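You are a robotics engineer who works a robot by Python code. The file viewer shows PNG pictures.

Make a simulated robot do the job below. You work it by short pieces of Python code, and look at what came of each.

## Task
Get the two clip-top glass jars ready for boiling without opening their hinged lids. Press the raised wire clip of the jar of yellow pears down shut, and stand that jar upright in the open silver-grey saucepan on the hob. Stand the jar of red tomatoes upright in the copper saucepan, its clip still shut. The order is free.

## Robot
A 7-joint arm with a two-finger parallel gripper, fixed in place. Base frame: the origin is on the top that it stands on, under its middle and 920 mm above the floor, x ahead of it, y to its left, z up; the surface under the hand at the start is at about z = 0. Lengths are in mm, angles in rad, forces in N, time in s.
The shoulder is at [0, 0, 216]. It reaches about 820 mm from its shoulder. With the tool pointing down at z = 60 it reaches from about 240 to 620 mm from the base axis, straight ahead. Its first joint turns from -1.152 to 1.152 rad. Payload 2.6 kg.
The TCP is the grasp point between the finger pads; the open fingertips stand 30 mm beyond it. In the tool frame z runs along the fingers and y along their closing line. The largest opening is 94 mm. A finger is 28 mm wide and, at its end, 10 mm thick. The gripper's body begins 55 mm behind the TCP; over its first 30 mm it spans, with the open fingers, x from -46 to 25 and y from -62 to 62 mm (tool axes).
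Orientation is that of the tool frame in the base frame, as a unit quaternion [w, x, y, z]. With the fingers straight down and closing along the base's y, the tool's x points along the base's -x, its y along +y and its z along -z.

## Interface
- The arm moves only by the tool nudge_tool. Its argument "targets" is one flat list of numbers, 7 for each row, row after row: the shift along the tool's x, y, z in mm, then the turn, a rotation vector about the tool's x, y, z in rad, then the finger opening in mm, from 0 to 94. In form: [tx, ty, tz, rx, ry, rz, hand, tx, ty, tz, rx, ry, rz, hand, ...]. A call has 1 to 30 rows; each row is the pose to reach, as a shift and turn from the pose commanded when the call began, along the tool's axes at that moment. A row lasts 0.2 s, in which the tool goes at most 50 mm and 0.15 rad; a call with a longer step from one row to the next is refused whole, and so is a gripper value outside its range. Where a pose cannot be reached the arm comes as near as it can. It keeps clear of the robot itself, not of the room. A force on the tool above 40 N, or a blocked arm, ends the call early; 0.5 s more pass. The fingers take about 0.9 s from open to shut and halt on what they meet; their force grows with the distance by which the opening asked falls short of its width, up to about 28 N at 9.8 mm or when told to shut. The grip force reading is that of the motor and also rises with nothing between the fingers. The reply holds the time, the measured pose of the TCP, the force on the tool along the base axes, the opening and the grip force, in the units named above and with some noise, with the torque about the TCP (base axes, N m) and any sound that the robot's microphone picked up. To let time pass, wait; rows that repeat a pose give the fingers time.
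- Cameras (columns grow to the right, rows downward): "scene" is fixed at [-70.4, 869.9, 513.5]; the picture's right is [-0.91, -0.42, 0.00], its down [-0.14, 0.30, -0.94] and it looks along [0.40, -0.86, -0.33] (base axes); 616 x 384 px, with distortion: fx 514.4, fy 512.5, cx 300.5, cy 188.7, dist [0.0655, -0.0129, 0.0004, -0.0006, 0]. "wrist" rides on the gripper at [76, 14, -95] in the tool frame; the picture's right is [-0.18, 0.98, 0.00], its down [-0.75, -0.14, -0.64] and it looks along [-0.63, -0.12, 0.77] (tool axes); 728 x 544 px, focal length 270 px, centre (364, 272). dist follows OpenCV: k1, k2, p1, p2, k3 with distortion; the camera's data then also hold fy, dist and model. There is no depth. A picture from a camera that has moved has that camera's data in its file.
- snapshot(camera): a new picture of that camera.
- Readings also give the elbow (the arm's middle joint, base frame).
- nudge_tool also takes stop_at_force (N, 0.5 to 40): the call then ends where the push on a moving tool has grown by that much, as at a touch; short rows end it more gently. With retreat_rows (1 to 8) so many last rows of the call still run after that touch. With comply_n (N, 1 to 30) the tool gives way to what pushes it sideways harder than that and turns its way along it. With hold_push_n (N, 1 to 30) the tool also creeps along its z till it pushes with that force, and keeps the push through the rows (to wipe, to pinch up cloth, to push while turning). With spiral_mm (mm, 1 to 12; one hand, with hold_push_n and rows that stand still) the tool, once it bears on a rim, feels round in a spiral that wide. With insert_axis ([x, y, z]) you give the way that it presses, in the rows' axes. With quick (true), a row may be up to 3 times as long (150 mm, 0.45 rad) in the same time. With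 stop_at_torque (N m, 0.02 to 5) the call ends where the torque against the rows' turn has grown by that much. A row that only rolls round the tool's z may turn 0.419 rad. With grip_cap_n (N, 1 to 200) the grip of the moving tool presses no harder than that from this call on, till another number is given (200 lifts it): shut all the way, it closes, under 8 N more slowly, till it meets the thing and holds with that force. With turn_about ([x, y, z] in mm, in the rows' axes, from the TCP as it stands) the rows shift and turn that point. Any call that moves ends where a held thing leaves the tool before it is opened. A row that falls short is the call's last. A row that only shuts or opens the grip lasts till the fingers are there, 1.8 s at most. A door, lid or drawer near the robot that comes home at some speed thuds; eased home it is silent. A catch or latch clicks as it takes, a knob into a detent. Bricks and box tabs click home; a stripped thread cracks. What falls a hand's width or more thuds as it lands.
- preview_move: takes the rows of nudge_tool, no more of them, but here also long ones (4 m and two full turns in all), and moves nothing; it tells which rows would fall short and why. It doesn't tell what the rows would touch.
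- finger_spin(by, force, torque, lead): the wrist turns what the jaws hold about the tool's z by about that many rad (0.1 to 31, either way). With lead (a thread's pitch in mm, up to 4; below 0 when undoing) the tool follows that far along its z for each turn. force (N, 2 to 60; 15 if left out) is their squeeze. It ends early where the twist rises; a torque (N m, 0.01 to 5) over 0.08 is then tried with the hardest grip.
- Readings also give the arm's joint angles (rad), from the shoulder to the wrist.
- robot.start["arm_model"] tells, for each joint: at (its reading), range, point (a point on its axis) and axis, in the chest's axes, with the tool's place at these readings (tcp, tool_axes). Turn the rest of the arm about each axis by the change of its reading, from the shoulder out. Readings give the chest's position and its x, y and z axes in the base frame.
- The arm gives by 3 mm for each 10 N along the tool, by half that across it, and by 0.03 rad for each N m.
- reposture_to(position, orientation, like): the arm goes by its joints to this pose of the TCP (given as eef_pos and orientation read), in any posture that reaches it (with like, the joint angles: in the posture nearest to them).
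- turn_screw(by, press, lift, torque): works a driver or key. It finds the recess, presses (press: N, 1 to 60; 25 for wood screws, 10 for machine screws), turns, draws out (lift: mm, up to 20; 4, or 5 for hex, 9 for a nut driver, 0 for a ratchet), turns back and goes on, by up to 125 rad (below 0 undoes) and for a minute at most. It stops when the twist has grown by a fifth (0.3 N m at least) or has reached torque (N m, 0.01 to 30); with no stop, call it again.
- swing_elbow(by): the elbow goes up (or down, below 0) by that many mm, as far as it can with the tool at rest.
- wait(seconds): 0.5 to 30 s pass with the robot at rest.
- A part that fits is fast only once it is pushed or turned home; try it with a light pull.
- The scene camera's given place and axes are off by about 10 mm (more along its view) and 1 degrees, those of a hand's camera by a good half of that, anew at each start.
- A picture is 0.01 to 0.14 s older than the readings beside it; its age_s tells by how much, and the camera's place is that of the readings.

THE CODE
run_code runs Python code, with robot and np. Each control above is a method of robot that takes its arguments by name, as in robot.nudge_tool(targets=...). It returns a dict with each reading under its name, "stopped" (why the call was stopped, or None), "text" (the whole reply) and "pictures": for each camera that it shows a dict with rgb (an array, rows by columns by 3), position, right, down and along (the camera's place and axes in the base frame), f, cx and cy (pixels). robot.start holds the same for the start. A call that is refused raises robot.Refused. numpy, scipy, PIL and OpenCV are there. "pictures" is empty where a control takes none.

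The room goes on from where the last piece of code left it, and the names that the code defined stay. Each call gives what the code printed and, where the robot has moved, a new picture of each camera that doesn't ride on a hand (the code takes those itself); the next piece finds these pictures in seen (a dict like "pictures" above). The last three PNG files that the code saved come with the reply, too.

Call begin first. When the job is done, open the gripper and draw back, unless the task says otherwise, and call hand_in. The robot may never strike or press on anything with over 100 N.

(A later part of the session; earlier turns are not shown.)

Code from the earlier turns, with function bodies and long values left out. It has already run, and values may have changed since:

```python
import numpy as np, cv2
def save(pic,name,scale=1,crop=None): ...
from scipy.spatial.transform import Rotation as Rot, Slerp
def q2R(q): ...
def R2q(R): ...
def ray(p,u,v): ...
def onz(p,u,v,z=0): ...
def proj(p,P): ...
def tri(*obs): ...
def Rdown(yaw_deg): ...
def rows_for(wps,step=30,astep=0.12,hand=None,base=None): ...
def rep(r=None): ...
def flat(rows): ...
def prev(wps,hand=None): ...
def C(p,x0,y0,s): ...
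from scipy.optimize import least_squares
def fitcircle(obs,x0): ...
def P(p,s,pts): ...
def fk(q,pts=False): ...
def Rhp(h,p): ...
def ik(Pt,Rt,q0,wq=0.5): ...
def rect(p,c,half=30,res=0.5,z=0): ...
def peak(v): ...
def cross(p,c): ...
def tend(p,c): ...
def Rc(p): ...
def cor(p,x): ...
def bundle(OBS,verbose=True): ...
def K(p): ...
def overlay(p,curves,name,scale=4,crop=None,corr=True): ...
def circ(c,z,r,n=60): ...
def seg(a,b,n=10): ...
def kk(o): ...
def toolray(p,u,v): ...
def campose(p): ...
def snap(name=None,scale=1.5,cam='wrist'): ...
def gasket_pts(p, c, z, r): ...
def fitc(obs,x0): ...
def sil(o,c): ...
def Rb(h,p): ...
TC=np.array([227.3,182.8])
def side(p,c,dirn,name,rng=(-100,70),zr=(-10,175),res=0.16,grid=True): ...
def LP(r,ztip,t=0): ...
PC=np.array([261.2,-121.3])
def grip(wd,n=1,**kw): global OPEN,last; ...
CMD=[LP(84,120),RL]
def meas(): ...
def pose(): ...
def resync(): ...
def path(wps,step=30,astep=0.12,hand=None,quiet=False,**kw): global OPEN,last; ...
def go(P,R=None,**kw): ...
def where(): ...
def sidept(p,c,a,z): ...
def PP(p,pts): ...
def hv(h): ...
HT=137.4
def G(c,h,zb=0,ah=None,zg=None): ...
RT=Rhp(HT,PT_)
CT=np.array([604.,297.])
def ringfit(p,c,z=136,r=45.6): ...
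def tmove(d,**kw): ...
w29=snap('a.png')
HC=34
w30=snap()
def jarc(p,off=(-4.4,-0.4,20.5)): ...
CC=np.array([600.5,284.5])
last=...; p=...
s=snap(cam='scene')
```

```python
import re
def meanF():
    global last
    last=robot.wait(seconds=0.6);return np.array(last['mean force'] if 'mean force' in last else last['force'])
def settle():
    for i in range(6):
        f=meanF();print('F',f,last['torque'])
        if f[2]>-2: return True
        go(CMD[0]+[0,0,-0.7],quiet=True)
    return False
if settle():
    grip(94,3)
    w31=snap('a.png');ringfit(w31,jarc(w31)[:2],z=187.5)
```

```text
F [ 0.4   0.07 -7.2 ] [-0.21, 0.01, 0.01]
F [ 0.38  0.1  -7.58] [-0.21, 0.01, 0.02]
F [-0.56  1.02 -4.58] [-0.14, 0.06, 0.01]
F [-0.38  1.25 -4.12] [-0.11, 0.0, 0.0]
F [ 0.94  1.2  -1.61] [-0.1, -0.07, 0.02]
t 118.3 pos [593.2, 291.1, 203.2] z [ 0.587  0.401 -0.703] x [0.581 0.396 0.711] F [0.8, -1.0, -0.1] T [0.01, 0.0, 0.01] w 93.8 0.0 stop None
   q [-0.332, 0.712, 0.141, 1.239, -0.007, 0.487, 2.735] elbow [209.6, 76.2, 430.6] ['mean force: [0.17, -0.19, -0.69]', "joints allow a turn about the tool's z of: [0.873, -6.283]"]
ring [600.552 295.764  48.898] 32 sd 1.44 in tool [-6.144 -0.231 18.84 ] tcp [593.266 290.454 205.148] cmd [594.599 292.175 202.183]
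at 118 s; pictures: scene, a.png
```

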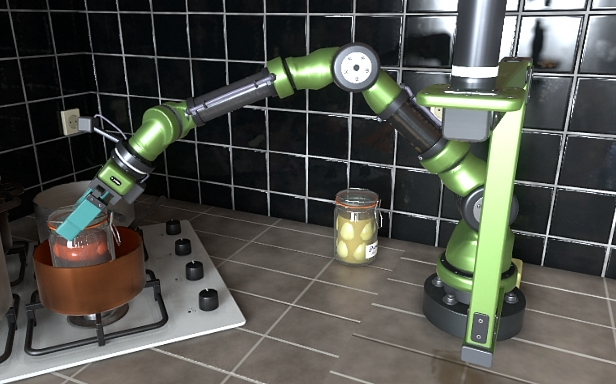

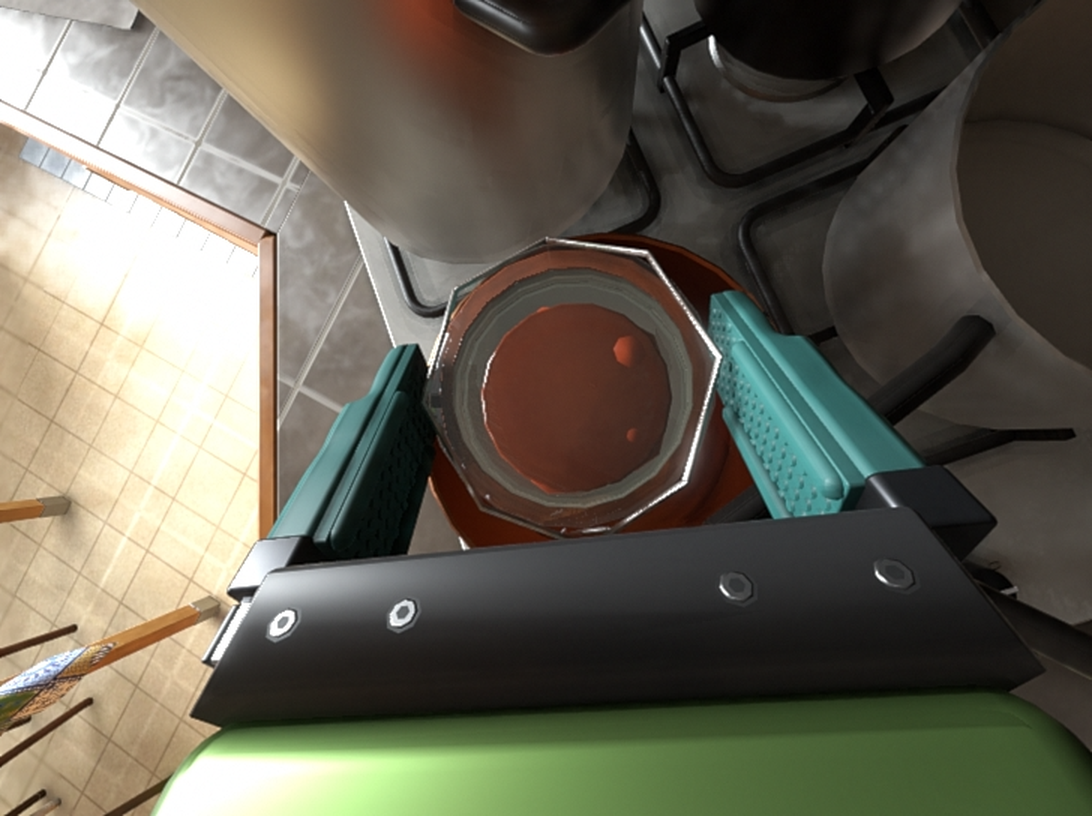

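```python
tmove((8,0,-60),step=6,stop_at_force=3)
go((520,230,330),Rhp(34,50),step=20)
w32=snap('a.png')
```

```text
t 121.1 pos [564.3, 272.0, 250.0] z [ 0.587  0.401 -0.703] x [0.581 0.396 0.711] F [-1.0, -0.6, 0.3] T [0.0, 0.0, -0.01] w 93.8 0.0 stop None
   q [-0.305, 0.548, 0.148, 1.363, 0.009, 0.536, 2.705] elbow [175.4, 61.5, 466.7] ["joints allow a turn about the tool's z of: [1.047, -6.283]"]
t 122.8 pos [520.8, 229.1, 329.7] z [ 0.533  0.365 -0.763] x [0.637 0.421 0.646] F [0.0, 0.4, 0.4] T [-0.01, 0.05, -0.01] w 93.8 0.1 stop None
   q [-0.276, 0.349, 0.113, 1.363, -0.068, 0.874, 2.613] elbow [128.3, 36.6, 498.6] ["joints allow a turn about the tool's z of: [0.524, -6.109]"]
at 123 s; pictures: scene, a.png
```

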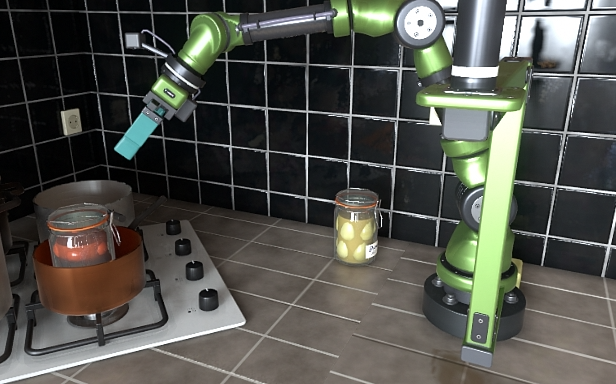

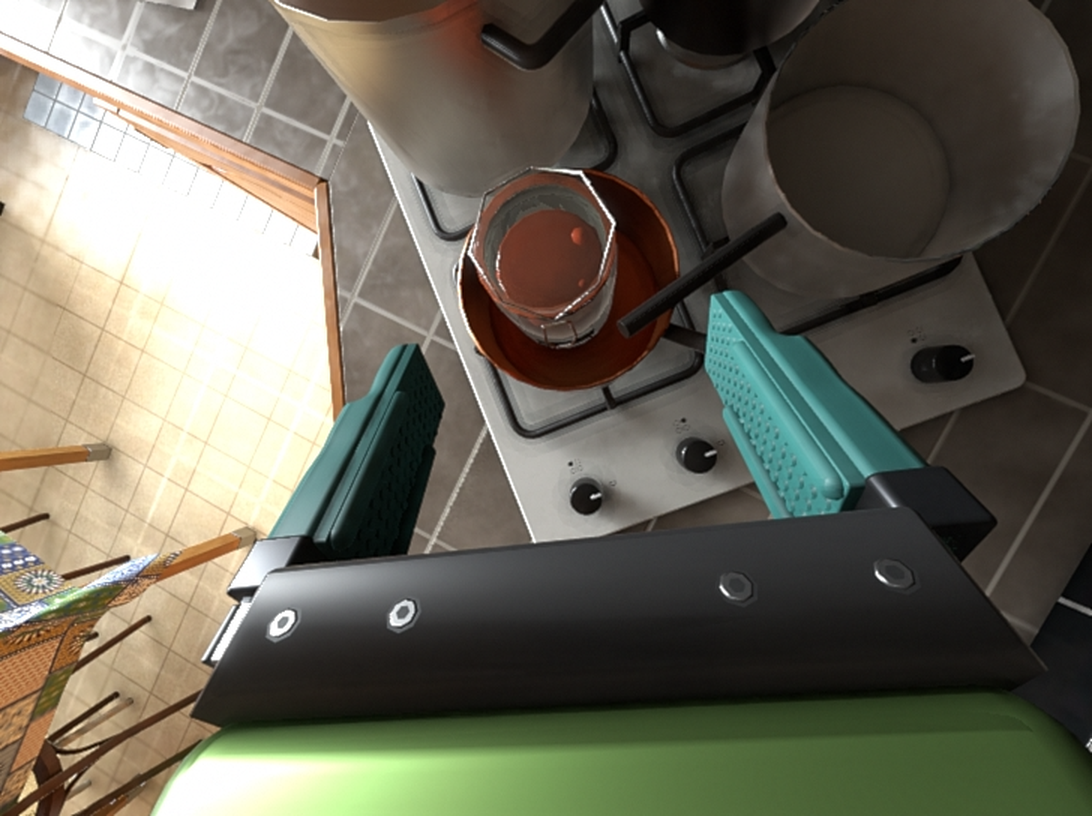

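```python
SC=np.array([787.,117.4]);ST=SC-8*hv(8.5)[:2]
PP_=24;HP=172;AH=12;ZG=143
def GP_(c,h,zb=0): return G(c,h,zb,ah=12,zg=ZG)
RP=Rhp(HP,PP_);gP=GP_(PC,HP)
appr=[((420,120,320),Rhp(70,60)),((350,50,300),Rhp(130,60)),((340,-80,270),Rhp(170,45)),(gP-75*RP[:,2]+[0,0,40],RP),(gP-75*RP[:,2],RP),(gP,RP)]
carry=[(GP_(PC,HP,50),RP),(GP_((280,0),160,60),Rhp(160,PP_)),(GP_((320,90),120,80),Rhp(120,PP_)),(GP_((420,70),75,110),Rhp(75,PP_)),(GP_((550,20),35,150),Rhp(35,PP_)),(GP_((690,40),20,150),Rhp(20,PP_)),(GP_(ST,16,120),Rhp(16,PP_)),(GP_(ST,16,52),Rhp(16,PP_))]
def simpath(wps,q=None,every=False):
    q=np.array(last['joint angles']) if q is None else q;pc,Rc_=pose()
    for P_,R_ in wps:
        P_=np.array(P_,float);rv=Rot.from_matrix(Rc_.T@R_).as_rotvec();em=0
        for s in np.linspace(0,1,7)[1:]:
            q,e=ik(pc+(P_-pc)*s,Rc_@Rot.from_rotvec(rv*s).as_matrix(),q,wq=1);em=max(em,e)
        pc,Rc_=P_,R_
        print(np.round(P_),q,round(em,1),fk(q,True)[2][[3,5]].round().tolist())
simpath(appr+carry)
r=prev(appr+carry)
```

```text
[420. 120. 320.] [0.102 0.162 0.193 1.579 0.064 1.43  1.468] 0.0 [[77.0, -2.0, 518.0], [386.0, 26.0, 493.0]]
[350.  50. 300.] [ 0.319  0.27   0.316  1.515 -0.415  2.12   0.135] 0.0 [[105.0, -25.0, 508.0], [414.0, -27.0, 473.0]]
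[340. -80. 270.] [ 0.133  0.531 -0.124  1.32  -1.281  2.842 -1.37 ] 5.5 [[178.0, -27.0, 469.0], [474.0, -103.0, 412.0]]
[ 341. -133.  214.] [-0.106  0.839 -0.656  1.322 -1.278  2.842 -1.798] 34.9 [[245.0, 10.0, 407.0], [495.0, -144.0, 303.0]]
[ 341. -133.  174.] [-0.007  0.903 -0.506  1.283 -1.278  2.842 -1.708] 32.4 [[258.0, -11.0, 389.0], [506.0, -150.0, 261.0]]
[ 273. -123.  143.] [-0.065  0.849 -0.555  1.568 -0.964  2.483 -1.414] 12.9 [[248.0, 2.0, 403.0], [454.0, -148.0, 224.0]]
[ 273. -123.  193.] [-0.068  0.747 -0.562  1.551 -1.23   2.738 -1.632] 0.0 [[228.0, 1.0, 427.0], [454.0, -148.0, 274.0]]
[291.  -4. 203.] [ 0.365  0.65   0.308  1.594 -1.045  2.75  -0.862] 2.4 [[198.0, -66.0, 447.0], [463.0, -67.0, 284.0]]
[326.  80. 223.] [ 0.055  0.483 -0.167  1.777 -0.014  2.298 -0.239] 0.0 [[167.0, -13.0, 478.0], [417.0, -79.0, 304.0]]
[417.  58. 253.] [-0.123  0.365 -0.517  1.899  0.751  1.813  0.332] 0.0 [[134.0, 3.0, 497.0], [370.0, -118.0, 334.0]]
[540.  13. 293.] [-0.338  0.372 -0.699  1.788  1.352  1.113  0.946] 0.0 [[130.0, 28.0, 497.0], [390.0, -92.0, 374.0]]
[679.  36. 293.] [-0.376  0.741 -0.734  1.269  1.508  0.783  1.471] 0.0 [[215.0, 66.0, 431.0], [507.0, -27.0, 374.0]]
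[768. 113. 263.] [-0.339  1.163 -0.892  0.593  1.327  0.661  2.189] 0.0 [[282.0, 77.0, 323.0], [592.0, 63.0, 344.0]]
[768. 113. 195.] [-0.352  1.191 -0.746  0.735  1.535  0.526  1.911] 0.0 [[283.0, 85.0, 312.0], [592.0, 63.0, 276.0]]
24 would fall short: row 7, 8, 9 (row 7: joint 6 at its end (1 is at the shoulder); short by 10.0 mm and 0.052 rad; another posture of the arm reaches the last pose)
at 123 s; pictures: scene
```

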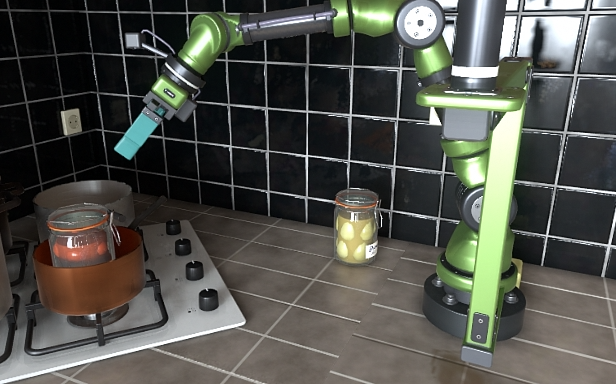

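```python
S=np.array([400.,0]);H1=169.7;H2=30
RP1=Rhp(H1,90);RP2=Rhp(H2+180,90);RS=Rhp(H2,PP_);gS=GP_(S,H2)
a1=[((420,120,320),Rhp(70,70)),((330,0,290),Rhp(130,90)),(np.r_[PC,230],RP1),(np.r_[PC,153],RP1),(np.r_[PC,173],RP1),(np.r_[S,173],RP2),(np.r_[S,153],RP2),(np.r_[S,260],RP2)]
a2=[((390,0,290),Rhp(120,90)),((380,-10,280),Rhp(45,70)),(gS-70*RS[:,2]+[0,0,70],RS),(gS-70*RS[:,2],RS),(gS,RS),(GP_(S,H2,100),RS),(GP_((550,0),25,150),Rhp(25,PP_)),(GP_((690,40),18,150),Rhp(18,PP_)),(GP_(ST,16,120),Rhp(16,PP_)),(GP_(ST,16,52),Rhp(16,PP_))]
simpath(a1+a2)
print(len(rows_for(a1+a2,step=300,astep=1.5)))
print(robot.preview_move(targets=flat(rows_for(a1+a2,step=300,astep=1.5)))['text'])
```

```text
[420. 120. 320.] [ 0.011  0.205  0.18   1.477 -0.176  1.544  1.575] 0.0 [[90.0, 4.0, 514.0], [397.0, 56.0, 508.0]]
[330.   0. 290.] [ 0.148 -0.021  0.144  1.799 -0.485  1.63   0.38 ] 0.0 [[21.0, 1.0, 527.0], [330.0, -0.0, 490.0]]
[ 261. -121.  230.] [ 0.296 -0.113 -0.129  2.09  -0.406  1.375 -0.629] 0.0 [[-9.0, -1.0, 527.0], [261.0, -121.0, 430.0]]
[ 261. -121.  153.] [ 0.3    0.006 -0.136  2.243 -0.279  1.044 -0.537] 0.0 [[27.0, -12.0, 526.0], [261.0, -121.0, 353.0]]
[ 261. -121.  173.] [ 0.299 -0.032 -0.134  2.209 -0.312  1.131 -0.558] 0.0 [[15.0, -8.0, 527.0], [261.0, -121.0, 373.0]]
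[400.   0. 173.] [ 0.082  0.301  0.096  1.795 -0.373  1.231 -0.837] 0.0 [[118.0, -6.0, 504.0], [400.0, -0.0, 373.0]]
[400.   0. 153.] [ 0.081  0.33   0.095  1.825 -0.353  1.159 -0.81 ] 0.0 [[126.0, -7.0, 500.0], [400.0, -0.0, 353.0]]
[400.   0. 260.] [ 0.082  0.217  0.095  1.615 -0.481  1.562 -0.967] 0.0 [[93.0, -5.0, 513.0], [400.0, -0.0, 460.0]]
[390.   0. 290.] [-0.042  0.172 -0.05   1.575 -0.497  1.672  0.533] 0.0 [[80.0, 2.0, 517.0], [390.0, -0.0, 490.0]]
[380. -10. 280.] [ 0.01   0.012 -0.167  1.835 -0.046  1.309  1.696] 0.0 [[31.0, -4.0, 526.0], [332.0, -58.0, 468.0]]
[334. -38. 241.] [ 0.07  -0.165 -0.53   2.516  1.234  1.057  0.582] 0.0 [[-29.0, -12.0, 526.0], [176.0, -129.0, 323.0]]
[334. -38. 171.] [ 0.531  0.129 -0.113  2.546  1.364  1.219  0.195] 9.4 [[56.0, -36.0, 520.0], [185.0, -138.0, 256.0]]
[390.  -6. 143.] [0.533 0.297 0.141 2.488 1.752 1.081 0.037] 6.8 [[102.0, -56.0, 504.0], [231.0, -97.0, 224.0]]
[390.  -6. 243.] [ 0.54  -0.041  0.139  2.409  1.465  0.973  0.599] 0.0 [[14.0, -4.0, 527.0], [231.0, -97.0, 324.0]]
[539.  -5. 293.] [0.396 0.252 0.206 1.863 1.42  0.633 1.053] 0.0 [[97.0, -34.0, 509.0], [374.0, -82.0, 374.0]]
[679.  36. 293.] [0.057 0.626 0.027 1.284 1.15  0.381 1.654] 0.0 [[203.0, -10.0, 451.0], [505.0, -20.0, 374.0]]
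[768. 113. 263.] [-0.223  1.084 -0.408  0.593  0.855  0.515  2.315] 0.0 [[281.0, 53.0, 339.0], [592.0, 63.0, 344.0]]
[768. 113. 195.] [-0.168  1.108 -0.177  0.735  0.999  0.312  2.07 ] 0.0 [[286.0, 44.0, 330.0], [592.0, 63.0, 276.0]]
19
would fall short: row 13 (row 13: joint 4 at its end (1 is at the shoulder); short by 35.0 mm and 0.0 rad; another posture of the arm reaches the last pose)
at 123 s; pictures: scene
```

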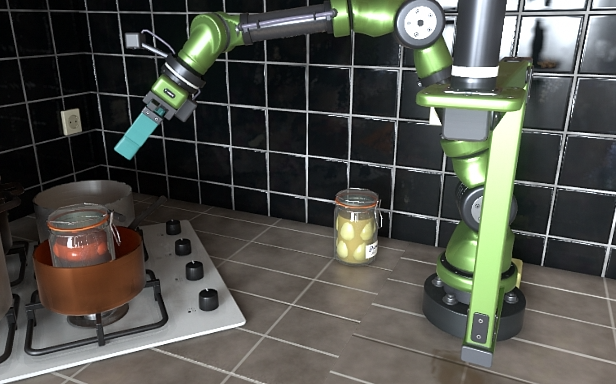

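```python
S=np.array([470.,-65]);H2=15
RP2=Rhp(H2+180,90);RS=Rhp(H2,PP_);gS=GP_(S,H2)
a1=[((420,120,320),Rhp(70,70)),((330,0,290),Rhp(130,90)),(np.r_[PC,230],RP1),(np.r_[PC,153],RP1),(np.r_[PC,173],RP1),(np.r_[S,173],RP2),(np.r_[S,153],RP2),(np.r_[S,260],RP2)]
a2=[((440,-55,280),Rhp(110,90)),((430,-65,270),Rhp(35,70)),(gS-60*RS[:,2]+[0,0,70],RS),(gS-60*RS[:,2],RS),(gS,RS),(GP_(S,H2,100),RS),(GP_((580,-30),18,150),Rhp(18,PP_)),(GP_((690,40),18,150),Rhp(18,PP_)),(GP_(ST,16,120),Rhp(16,PP_)),(GP_(ST,16,52),Rhp(16,PP_))]
simpath(a1+a2)
print(robot.preview_move(targets=flat(rows_for(a1+a2,step=300,astep=1.5)))['text'])
path(a1[:2]+[(np.r_[PC,215],RP1)])
robot.wait(seconds=0.5)
w33=snap('a.png');c,t=ringfit(w33,PC)
```

```text
[420. 120. 320.] [ 0.011  0.205  0.18   1.477 -0.176  1.544  1.575] 0.0 [[90.0, 4.0, 514.0], [397.0, 56.0, 508.0]]
[330.   0. 290.] [ 0.148 -0.021  0.144  1.799 -0.485  1.63   0.38 ] 0.0 [[21.0, 1.0, 527.0], [330.0, -0.0, 490.0]]
[ 261. -121.  230.] [ 0.296 -0.113 -0.129  2.09  -0.406  1.375 -0.629] 0.0 [[-9.0, -1.0, 527.0], [261.0, -121.0, 430.0]]
[ 261. -121.  153.] [ 0.3    0.006 -0.136  2.243 -0.279  1.044 -0.537] 0.0 [[27.0, -12.0, 526.0], [261.0, -121.0, 353.0]]
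[ 261. -121.  173.] [ 0.299 -0.032 -0.134  2.209 -0.312  1.131 -0.558] 0.0 [[15.0, -8.0, 527.0], [261.0, -121.0, 373.0]]
[470. -65. 173.] [ 0.151  0.525  0.019  1.454 -0.4    1.374 -0.783] 0.0 [[177.0, -26.0, 470.0], [470.0, -65.0, 373.0]]
[470. -65. 153.] [ 0.153  0.547  0.02   1.486 -0.378  1.307 -0.758] 0.0 [[183.0, -27.0, 466.0], [470.0, -65.0, 353.0]]
[470. -65. 260.] [ 0.144  0.467  0.008  1.259 -0.521  1.699 -0.915] 0.0 [[162.0, -23.0, 480.0], [470.0, -65.0, 460.0]]
[440. -55. 280.] [-0.049  0.36  -0.239  1.364 -0.44   1.715  0.51 ] 0.0 [[134.0, 0.0, 497.0], [440.0, -55.0, 480.0]]
[430. -65. 270.] [-0.093  0.195 -0.423  1.668  0.034  1.309  1.704] 0.0 [[85.0, -3.0, 515.0], [374.0, -104.0, 458.0]]
[405. -82. 237.] [ 0.016  0.013 -0.502  2.377  1.642  0.862  0.576] 0.0 [[28.0, -13.0, 526.0], [229.0, -130.0, 319.0]]
[405. -82. 167.] [ 0.051  0.257 -0.494  2.438  1.815  1.11   0.216] 0.0 [[101.0, -18.0, 510.0], [229.0, -130.0, 249.0]]
[458. -68. 143.] [-0.006  0.432 -0.436  2.295  1.97   1.104  0.206] 0.0 [[152.0, -10.0, 487.0], [282.0, -115.0, 224.0]]
[458. -68. 243.] [-0.042  0.129 -0.454  2.226  1.736  0.798  0.644] 0.0 [[65.0, -9.0, 520.0], [282.0, -115.0, 324.0]]
[569. -34. 293.] [-0.106  0.334 -0.402  1.772  1.528  0.692  1.1  ] 0.0 [[126.0, 3.0, 500.0], [395.0, -90.0, 374.0]]
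[679.  36. 293.] [-0.214  0.657 -0.413  1.284  1.39   0.57   1.531] 0.0 [[207.0, 34.0, 446.0], [505.0, -20.0, 374.0]]
[768. 113. 263.] [-0.291  1.12  -0.669  0.593  1.124  0.59   2.23 ] 0.0 [[281.0, 67.0, 331.0], [592.0, 63.0, 344.0]]
[768. 113. 195.] [-0.271  1.139 -0.478  0.735  1.322  0.421  1.944] 0.0 [[284.0, 66.0, 323.0], [592.0, 63.0, 276.0]]
every row is in reach
t 127.7 pos [259.3, -121.7, 211.1] z [ 0.003  0.012 -1.   ] x [-0.983  0.181 -0.001] F [0.6, 0.4, 0.3] T [0.03, -0.04, 0.04] w 93.8 0.1 stop None
   q [0.323, -0.094, -0.117, 2.136, -0.361, 1.297, -0.621] elbow [-5.6, -1.8, 526.7] ["joints allow a turn about the tool's z of: [3.665, -2.443]"]
ring [ 262.549 -120.785   45.805] 67 sd 0.86 in tool [-1.887 -0.602 76.623] tcp [ 260.453 -120.462  212.619] cmd [ 261.2 -121.3  215. ]
at 128 s; pictures: scene, a.png
```

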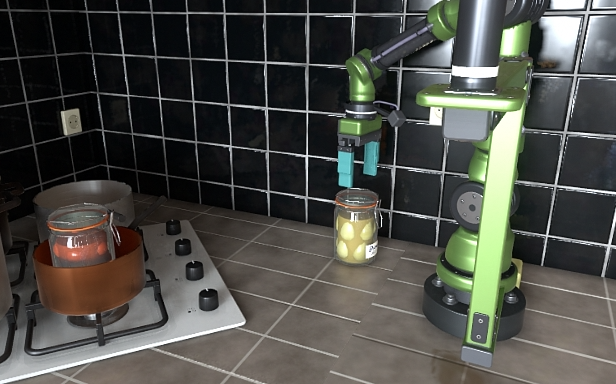

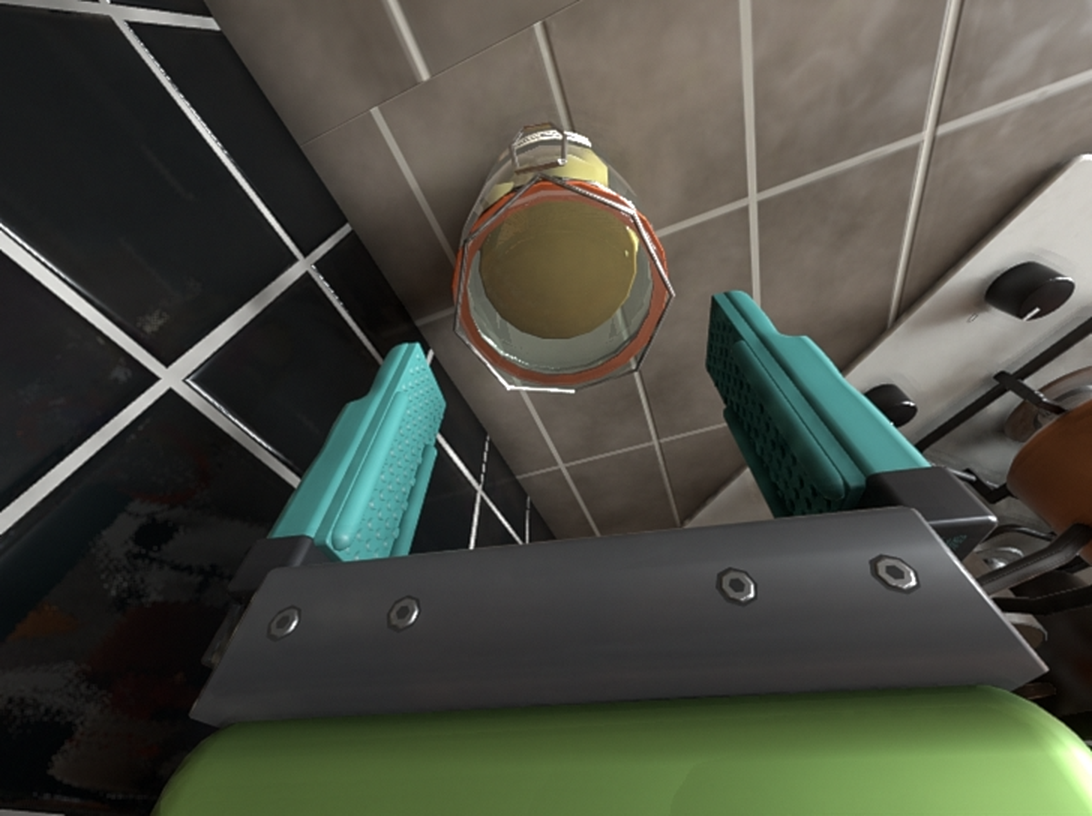

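```python
p=w33
go(CMD[0]+np.r_[c,186]-p['tcp'],step=8,stop_at_force=3)
robot.wait(seconds=0.5);p=snap();c,t=ringfit(p,c)
go(CMD[0]+np.r_[c,154]-p['tcp'],step=4,stop_at_force=3)
robot.wait(seconds=0.5);w34=snap('a.png');c,t=ringfit(w34,c)
```

```text
t 129.6 pos [263.3, -121.1, 183.9] z [ 0.003  0.012 -1.   ] x [-0.983  0.181 -0.001] F [0.1, -0.3, -0.4] T [-0.02, -0.01, -0.02] w 93.8 0.0 stop None
   q [0.319, -0.047, -0.115, 2.185, -0.318, 1.18, -0.579] elbow [11.7, -6.2, 527.7] ["joints allow a turn about the tool's z of: [3.491, -2.443]"]
ring [ 262.494 -120.921   46.051] 68 sd 0.94 in tool [ 0.004 -1.744 49.829] tcp [ 262.621 -119.655  185.843] cmd [ 263.296 -121.622  188.381]
t 132.1 pos [262.5, -121.4, 153.1] z [ 0.003  0.012 -1.   ] x [-0.983  0.181 -0.001] F [-0.1, -0.2, -0.9] T [-0.02, 0.01, 0.01] w 93.8 0.1 stop None
   q [0.321, 0.01, -0.12, 2.238, -0.265, 1.045, -0.552] elbow [25.9, -15.0, 523.6] ["joints allow a turn about the tool's z of: [3.491, -2.443]"]
ring [ 263.007 -120.956   46.58 ] 64 sd 0.89 in tool [ 0.055 -0.094 18.419] tcp [ 263.035 -121.047  154.419] cmd [ 263.169 -122.888  156.538]
at 133 s; pictures: scene, a.png
```

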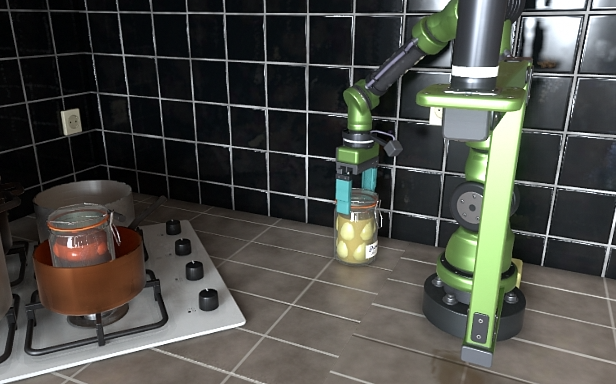

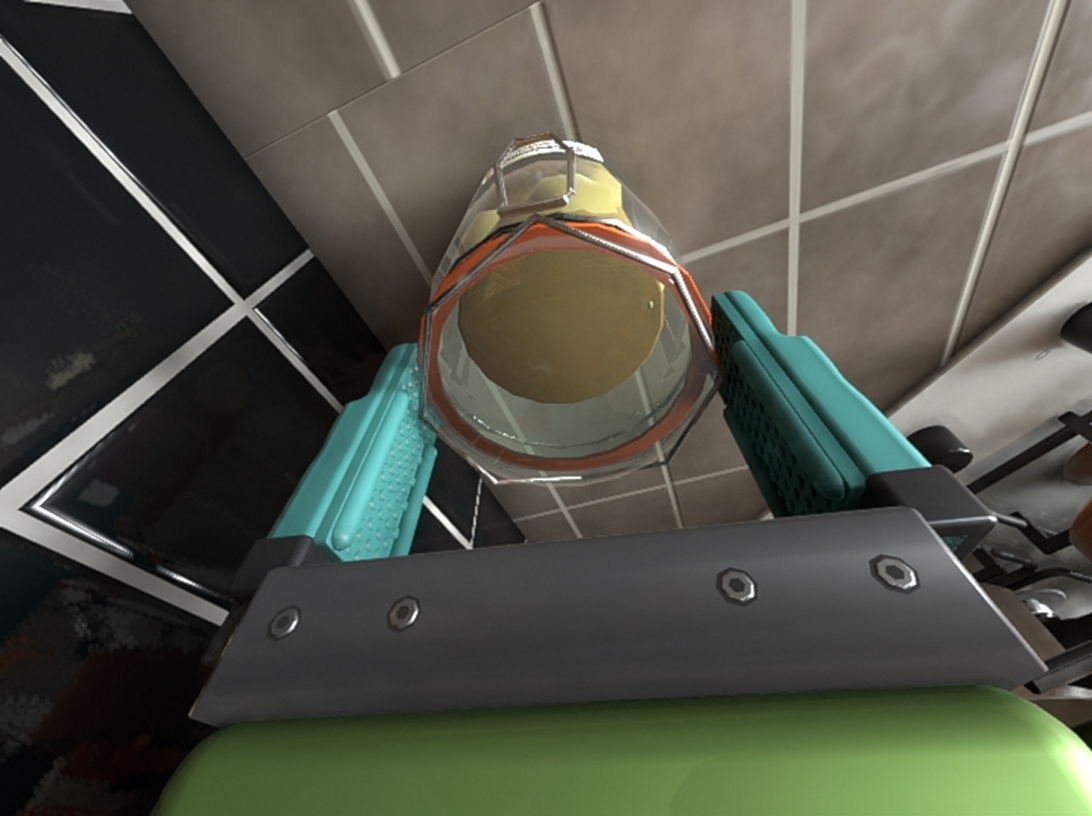

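```python
grip(0,3)
w35=snap();ringfit(w35,c)
go(CMD[0]+[0,0,14],step=3)
print(meanF())
w36=snap('a.png');ringfit(w36,c,z=136+w36['tcp'][2]-w35['tcp'][2])
s=snap(cam='scene');save(s,'b.png',7,(320,150,400,275))
```

```text
t 134.0 pos [262.5, -121.8, 153.3] z [ 0.003  0.012 -1.   ] x [-0.983  0.181 -0.001] F [-0.4, -2.3, 0.3] T [0.1, -0.03, -0.03] w 87.2 27.5 stop None
   q [0.321, 0.01, -0.12, 2.238, -0.267, 1.047, -0.552] elbow [25.9, -15.0, 523.6] ['mean force: [0.18, -1.35, 0.18]', "joints allow a turn about the tool's z of: [3.491, -2.443]"]
ring [ 263.026 -120.979   46.341] 61 sd 0.88 in tool [ 0.     0.318 18.456] tcp [ 262.944 -121.463  154.453] cmd [ 263.169 -122.888  156.538]
t 135.4 pos [262.5, -121.5, 167.1] z [ 0.001  0.006 -1.   ] x [-0.984  0.179  0.001] F [-0.1, -0.3, -10.6] T [-0.06, -0.03, -0.02] w 87.2 28.0 stop None
   q [0.319, -0.017, -0.119, 2.217, -0.293, 1.108, -0.56] elbow [21.6, -11.1, 527.1] ["joints allow a turn about the tool's z of: [3.491, -2.443]"]
[  0.09   0.19 -10.99]
ring [ 262.791 -120.901   46.398] 64 sd 0.88 in tool [ 0.06   0.204 18.455] tcp [ 262.761 -121.239  167.92 ] cmd [ 263.169 -122.888  170.538]
at 136 s; pictures: scene, a.png, b.png
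```

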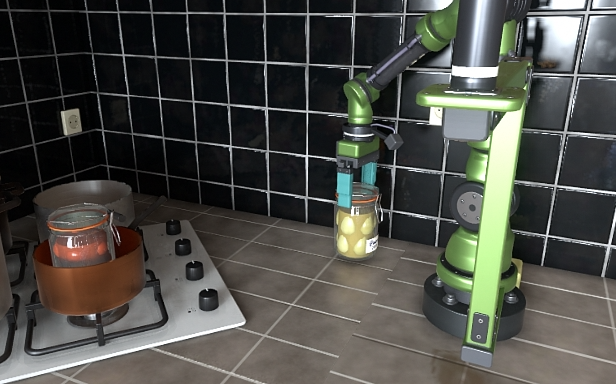

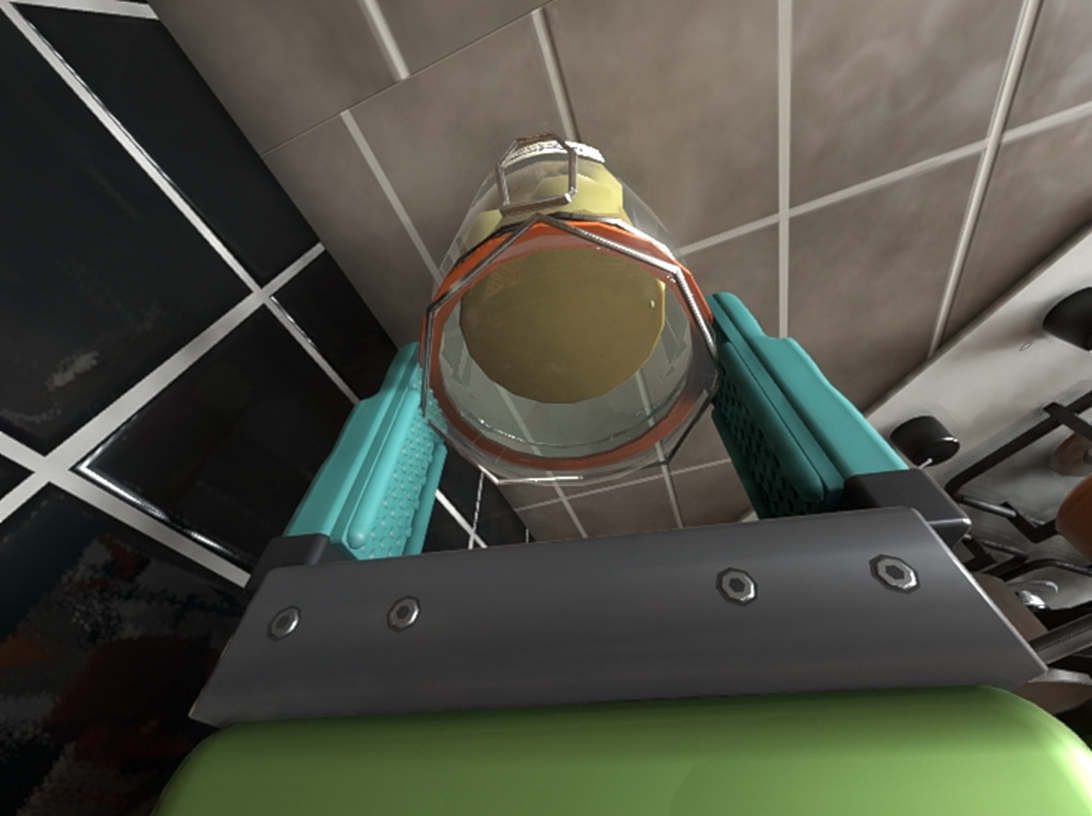

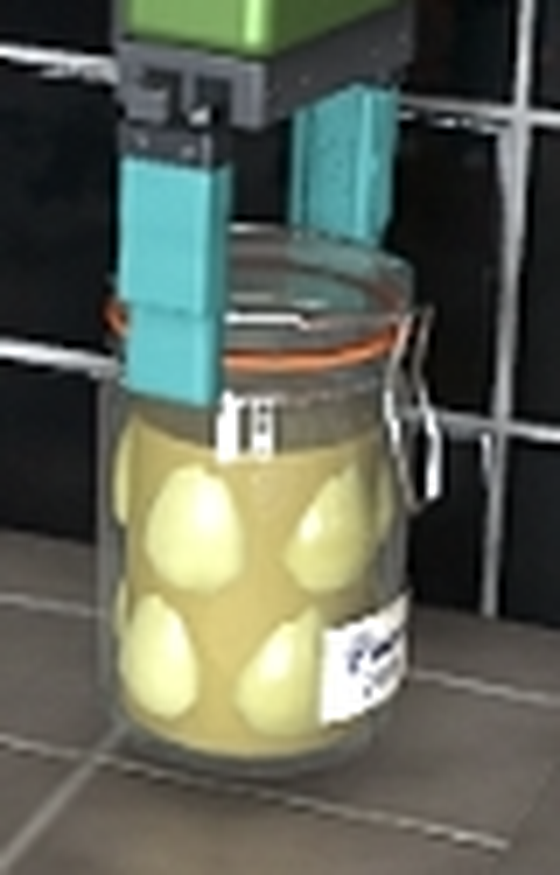

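```python
path([(CMD[0]+[0,0,10],RP1),(np.r_[S,180],RP2)],step=12,astep=0.06)
go(CMD[0]+[0,0,-16],step=4,stop_at_force=5,quiet=True)
if not last['stopped']: go(CMD[0]+[0,0,-16],step=1.5,stop_at_force=6)
if settle():
    grip(94,3)
    w37=snap('a.png');c,t=ringfit(w37,S)
```

```text
t 140.1 pos [469.7, -64.1, 175.4] z [ 0.003  0.01  -1.   ] x [-0.967 -0.256 -0.005] F [-0.4, -0.3, -11.1] T [0.0, 0.01, 0.0] w 87.2 27.4 stop None
   q [0.201, 0.52, 0.086, 1.454, -0.424, 1.379, -0.763] elbow [174.4, -33.1, 473.2] ["joints allow a turn about the tool's z of: [5.411, -2.443]"]
!! stopped/short
t 143.7 pos [469.0, -64.4, 153.0] z [ 0.001  0.01  -1.   ] x [-0.967 -0.254 -0.003] F [0.8, 0.4, -8.3] T [-0.01, 0.03, 0.0] w 87.2 28.1 stop stopped in row 9: the force on the tool changed by as much as was asked; the commanded pose now lies on the row's line, as far along as the tool got
   q [0.202, 0.545, 0.086, 1.492, -0.403, 1.307, -0.735] elbow [179.9, -32.0, 468.8] ["joints allow a turn about the tool's z of: [5.411, -2.443]", "stopped in row 9: the force on the tool changed by as much as was asked; the commanded pose now lies on the row's line, as far along as the tool got"]
F [-0.04 -0.06 -9.96] [-0.01, 0.02, 0.03]
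F [ 0.24  0.31 -9.77] [-0.03, 0.04, 0.04]
F [-0.04  0.43 -6.97] [-0.02, 0.09, -0.02]
F [ 0.67  0.14 -3.7 ] [-0.01, 0.08, -0.01]
F [ 1.36 -1.66 -0.96] [0.02, 0.01, 0.03]
t 151.3 pos [468.6, -64.0, 153.1] z [ 0.001  0.01  -1.   ] x [-0.967 -0.254 -0.003] F [-0.8, -0.6, 0.7] T [-0.04, 0.01, -0.01] w 93.9 0.0 stop None
   q [0.201, 0.543, 0.086, 1.494, -0.401, 1.304, -0.733] elbow [179.8, -33.8, 467.9] ['mean force: [-0.29, -0.03, -1.95]', "joints allow a turn about the tool's z of: [5.411, -2.443]"]
ring [469.11  -63.592  46.642] 62 sd 0.81 in tool [-0.215  0.151 18.914] tcp [468.905 -63.985 154.91 ] cmd [469.25  -64.387 152.024]
at 151 s; pictures: scene, a.png
```

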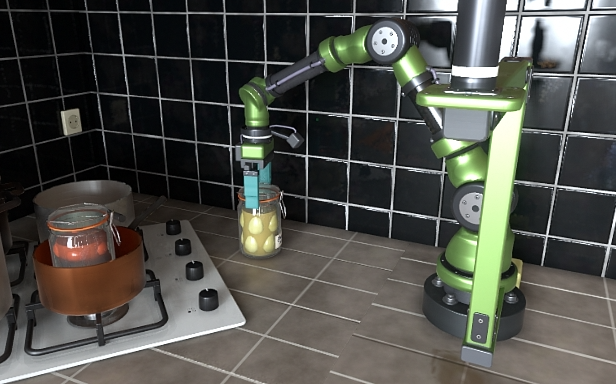

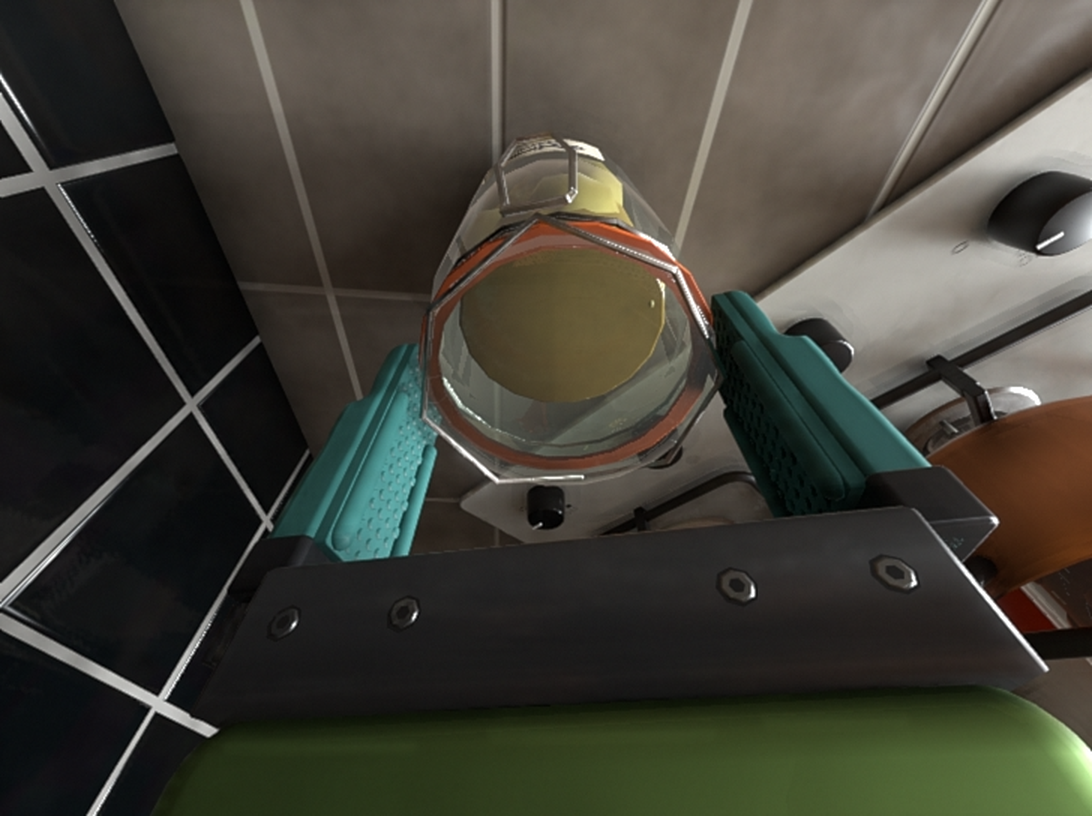

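```python
S=c.copy();ZG=145.5;gS=GP_(S,H2)
go(CMD[0]+[0,0,45],step=6,stop_at_force=3,quiet=True)
path([(np.r_[S,260],RP2),((440,-55,280),Rhp(110,90))],quiet=True)
path([((430,-65,270),Rhp(35,70)),(gS-60*RS[:,2]+[0,0,70],RS)])
go(gS-60*RS[:,2],RS,step=10,stop_at_force=3)
robot.wait(seconds=0.5)
w38=snap('a.png');c,t=ringfit(w38,S)
```

```text
t 161.6 pos [403.9, -80.2, 238.0] z [ 0.881  0.238 -0.409] x [0.395 0.105 0.913] F [0.6, -0.1, -0.1] T [0.01, -0.02, 0.01] w 93.9 0.1 stop None
   q [0.094, 0.005, -0.421, 2.379, 1.632, 0.855, 0.59] elbow [25.9, -16.0, 527.0] ["joints allow a turn about the tool's z of: [2.443, -3.491]"]
t 164.8 pos [406.0, -81.2, 167.7] z [ 0.879  0.244 -0.41 ] x [0.396 0.107 0.912] F [0.1, -0.1, 0.4] T [-0.02, 0.03, -0.01] w 93.9 0.0 stop None
   q [0.122, 0.243, -0.417, 2.436, 1.81, 1.082, 0.223] elbow [97.3, -21.7, 511.2] ["joints allow a turn about the tool's z of: [2.793, -3.142]"]
ring [467.399 -63.149  46.346] 71 sd 0.82 in tool [-2.879 -0.569 73.617] tcp [404.004 -81.308 168.855] cmd [404.573 -80.884 169.904]
at 165 s; pictures: scene, a.png
```

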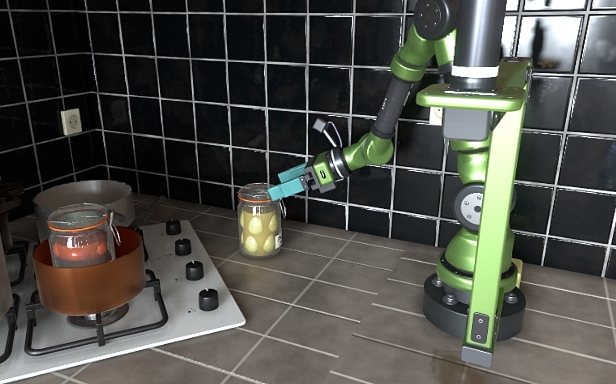

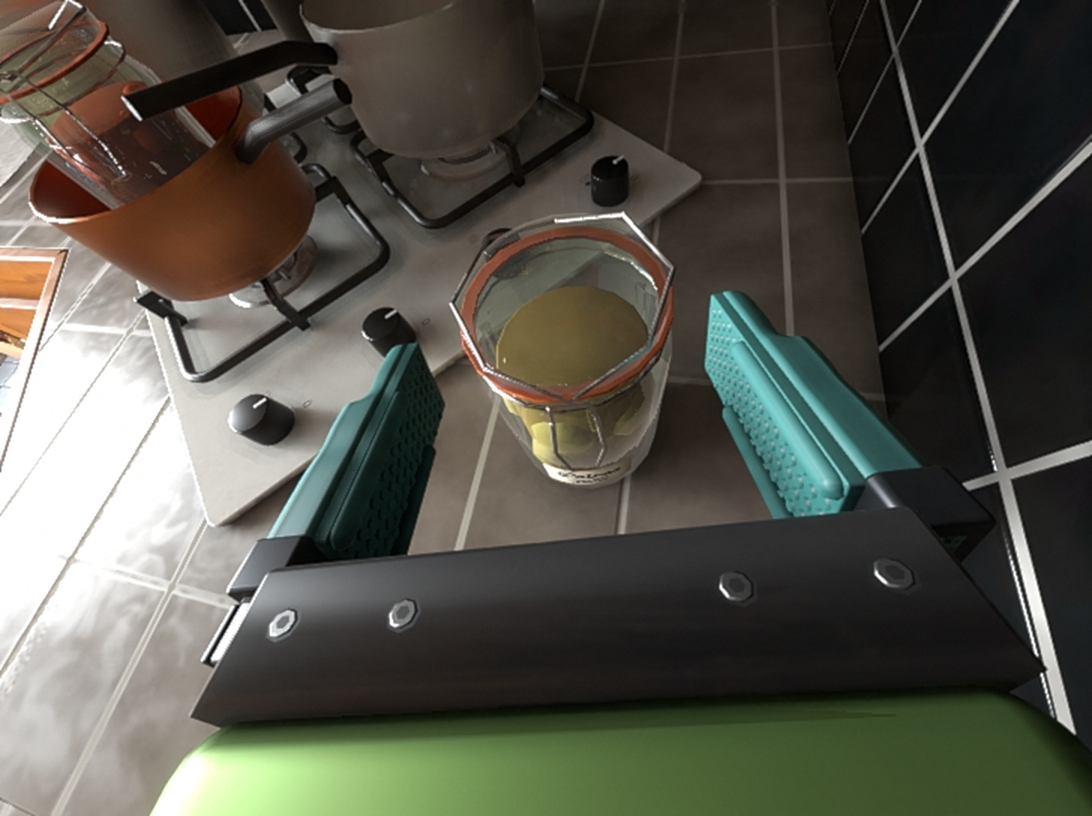

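```python
def ring3(p,c,z=136,r=45.7):
    c=np.array(c,float)
    for it in range(2):
        ob=gasket_pts(p,c,z,r)
        s=least_squares(lambda x:[np.linalg.norm(onz(*o,x[2])[:2]-x[:2])-r for o in ob],np.r_[c,z],loss='soft_l1',f_scale=.4);c=s.x[:2];z=s.x[2]
    t=p['Rt'].T@(s.x-p['tcp']);print('ring3',s.x,len(ob),'tool',t,'tcp',p['tcp']);return s.x,t
X,t=ring3(w38,c)
tmove((t[0]+3.8,t[1],28),step=8,stop_at_force=3)
robot.wait(seconds=0.5);X,t=ring3(snap(),c)
if not last['stopped']:
    tmove((t[0]+3.8,t[1],t[2]-14.8),step=4,stop_at_force=3)
robot.wait(seconds=0.5);w39=snap('a.png');X,t=ring3(w39,c)
s=snap(cam='scene');save(s,'b.png',7,(225,130,365,270))
```

```text
ring3 [465.872 -63.687 137.944] 71 tool [-1.769 -0.463 71.346] tcp [404.004 -81.308 168.855]
t 166.8 pos [430.2, -73.5, 158.1] z [ 0.879  0.241 -0.413] x [0.399 0.107 0.911] F [-0.1, 0.1, 0.8] T [-0.04, 0.02, 0.01] w 93.9 0.0 stop None
   q [0.089, 0.316, -0.389, 2.375, 1.888, 1.072, 0.215] elbow [124.2, -20.9, 500.6] ["joints allow a turn about the tool's z of: [2.793, -3.142]"]
ring3 [466.843 -64.127 137.333] 67 tool [-3.542  0.207 44.487] tcp [429.1   -74.352 158.841]
t 169.3 pos [455.8, -66.5, 146.9] z [ 0.879  0.241 -0.413] x [0.399 0.107 0.911] F [-0.5, 0.8, -0.7] T [-0.02, 0.02, 0.01] w 93.9 0.1 stop None
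   q [0.058, 0.403, -0.361, 2.3, 1.967, 1.061, 0.209] elbow [145.1, -18.7, 490.8] ["joints allow a turn about the tool's z of: [2.793, -3.316]"]
ring3 [467.732 -64.627 137.084] 54 tool [-4.139  0.606 14.38 ] tcp [456.58  -67.064 146.778]
at 170 s; pictures: scene, a.png, b.png
```

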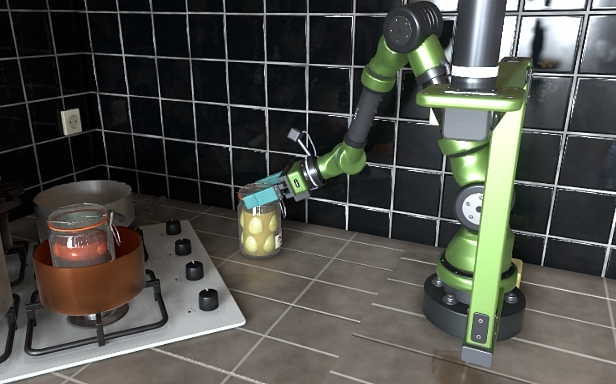

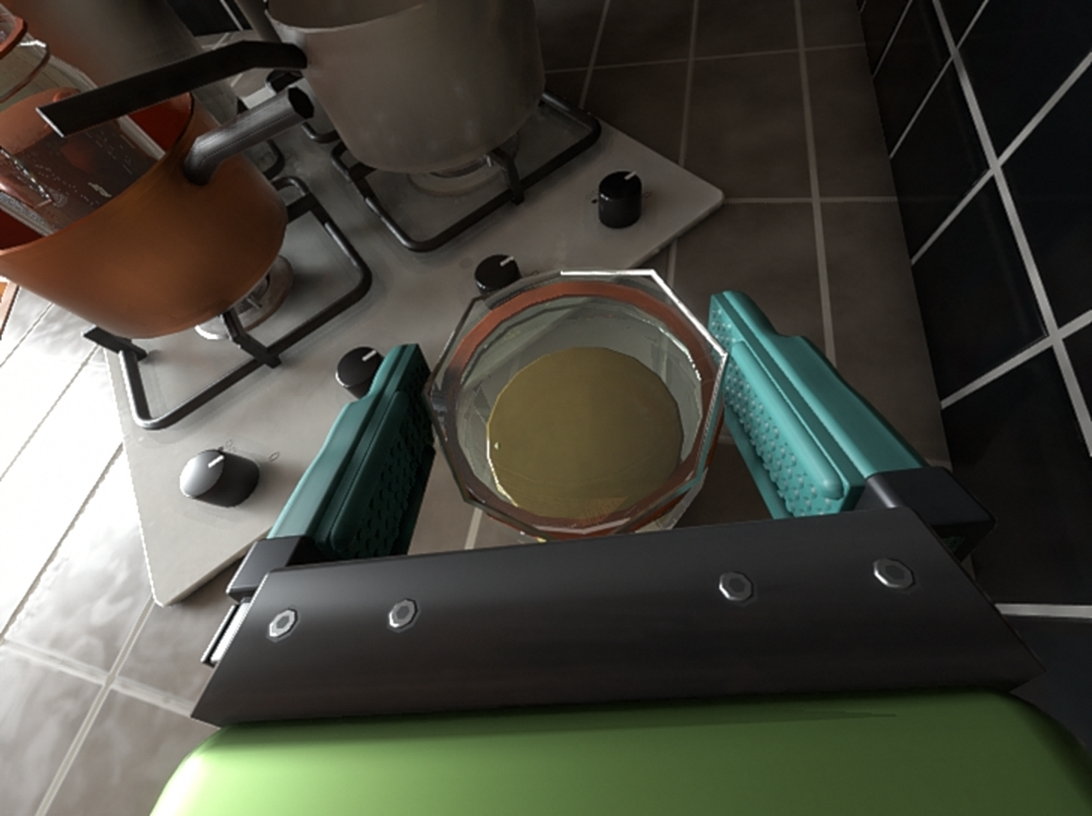

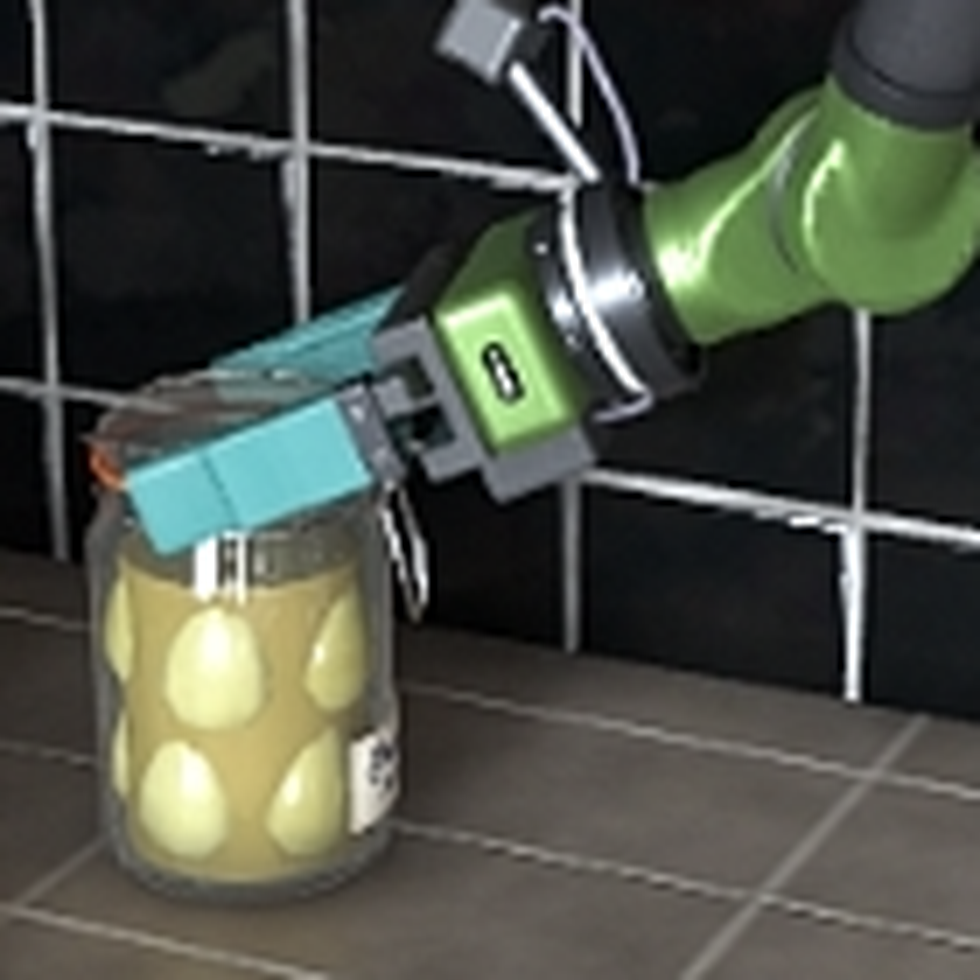

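```python
grip(0,3)
w40=snap();X,t0=ring3(w40,c)
go(CMD[0]+[0,0,12],step=3)
print(meanF())
w41=snap('a.png');X,t=ring3(w41,c,z=148)
ZG=146.5
S1=SC-20*hv(8.5)[:2];ST=SC-10*hv(8.5)[:2]
car=[(GP_(S,H2,110),RS),(GP_((560,-35),17,180),Rhp(17,PP_)),(GP_((670,30),16,178),Rhp(16,PP_))]
car2=[(GP_(S1,14,170),Rhp(14,PP_)),(GP_(S1,14,130),Rhp(14,PP_)),(GP_(ST,14,90),Rhp(14,PP_)),(GP_(ST,14,45),Rhp(14,PP_))]
simpath(car+car2);r=prev(car+car2,hand=0)
```

```text
t 171.2 pos [457.1, -67.5, 146.2] z [ 0.88   0.239 -0.411] x [0.398 0.103 0.912] F [0.9, -0.7, -1.0] T [0.09, 0.05, -0.01] w 87.4 27.6 stop None
   q [0.059, 0.403, -0.363, 2.299, 1.967, 1.063, 0.211] elbow [144.6, -21.3, 493.4] ['mean force: [0.67, -1.14, 0.04]', "joints allow a turn about the tool's z of: [2.793, -3.316]"]
ring3 [466.888 -63.886 137.296] 54 tool [-4.292 -0.714 14.478] tcp [456.067 -67.649 147.16 ]
t 172.6 pos [457.4, -66.4, 159.4] z [ 0.882  0.235 -0.409] x [0.394 0.11  0.912] F [0.4, -1.1, -11.4] T [-0.03, 0.11, 0.02] w 87.4 27.9 stop None
   q [0.051, 0.361, -0.367, 2.3, 1.957, 1.021, 0.246] elbow [133.9, -18.0, 498.8] ["joints allow a turn about the tool's z of: [2.793, -3.316]"]
[ -0.21  -0.03 -10.79]
ring3 [467.44  -62.908 151.018] 55 tool [-4.288 -0.705 14.553] tcp [456.509 -66.614 160.889]
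[458. -67. 256.] [ 0.03   0.089 -0.37   2.213  1.692  0.752  0.715] 0.0 [[53.0, -11.0, 522.0], [281.0, -114.0, 338.0]]
[549. -39. 326.] [-0.047  0.223 -0.333  1.793  1.38   0.641  1.254] 0.0 [[94.0, -4.0, 513.0], [374.0, -92.0, 408.0]]
[658.  27. 324.] [-0.186  0.547 -0.357  1.345  1.255  0.518  1.653] 0.0 [[182.0, 25.0, 467.0], [483.0, -24.0, 406.0]]
[756. 112. 316.] [-0.306  1.038 -0.69   0.577  0.935  0.65   2.4  ] 0.0 [[270.0, 67.0, 355.0], [578.0, 67.0, 398.0]]
[756. 112. 276.] [-0.316  1.021 -0.58   0.724  1.036  0.516  2.255] 0.0 [[267.0, 72.0, 358.0], [578.0, 67.0, 358.0]]
[765. 113. 236.] [-0.29   1.089 -0.518  0.704  1.096  0.446  2.199] 0.0 [[278.0, 69.0, 338.0], [588.0, 69.0, 318.0]]
[765. 113. 192.] [-0.249  1.11  -0.358  0.773  1.224  0.323  2.001] 0.0 [[282.0, 62.0, 330.0], [588.0, 69.0, 273.0]]
10 every row is in reach
at 173 s; pictures: scene, a.png
```

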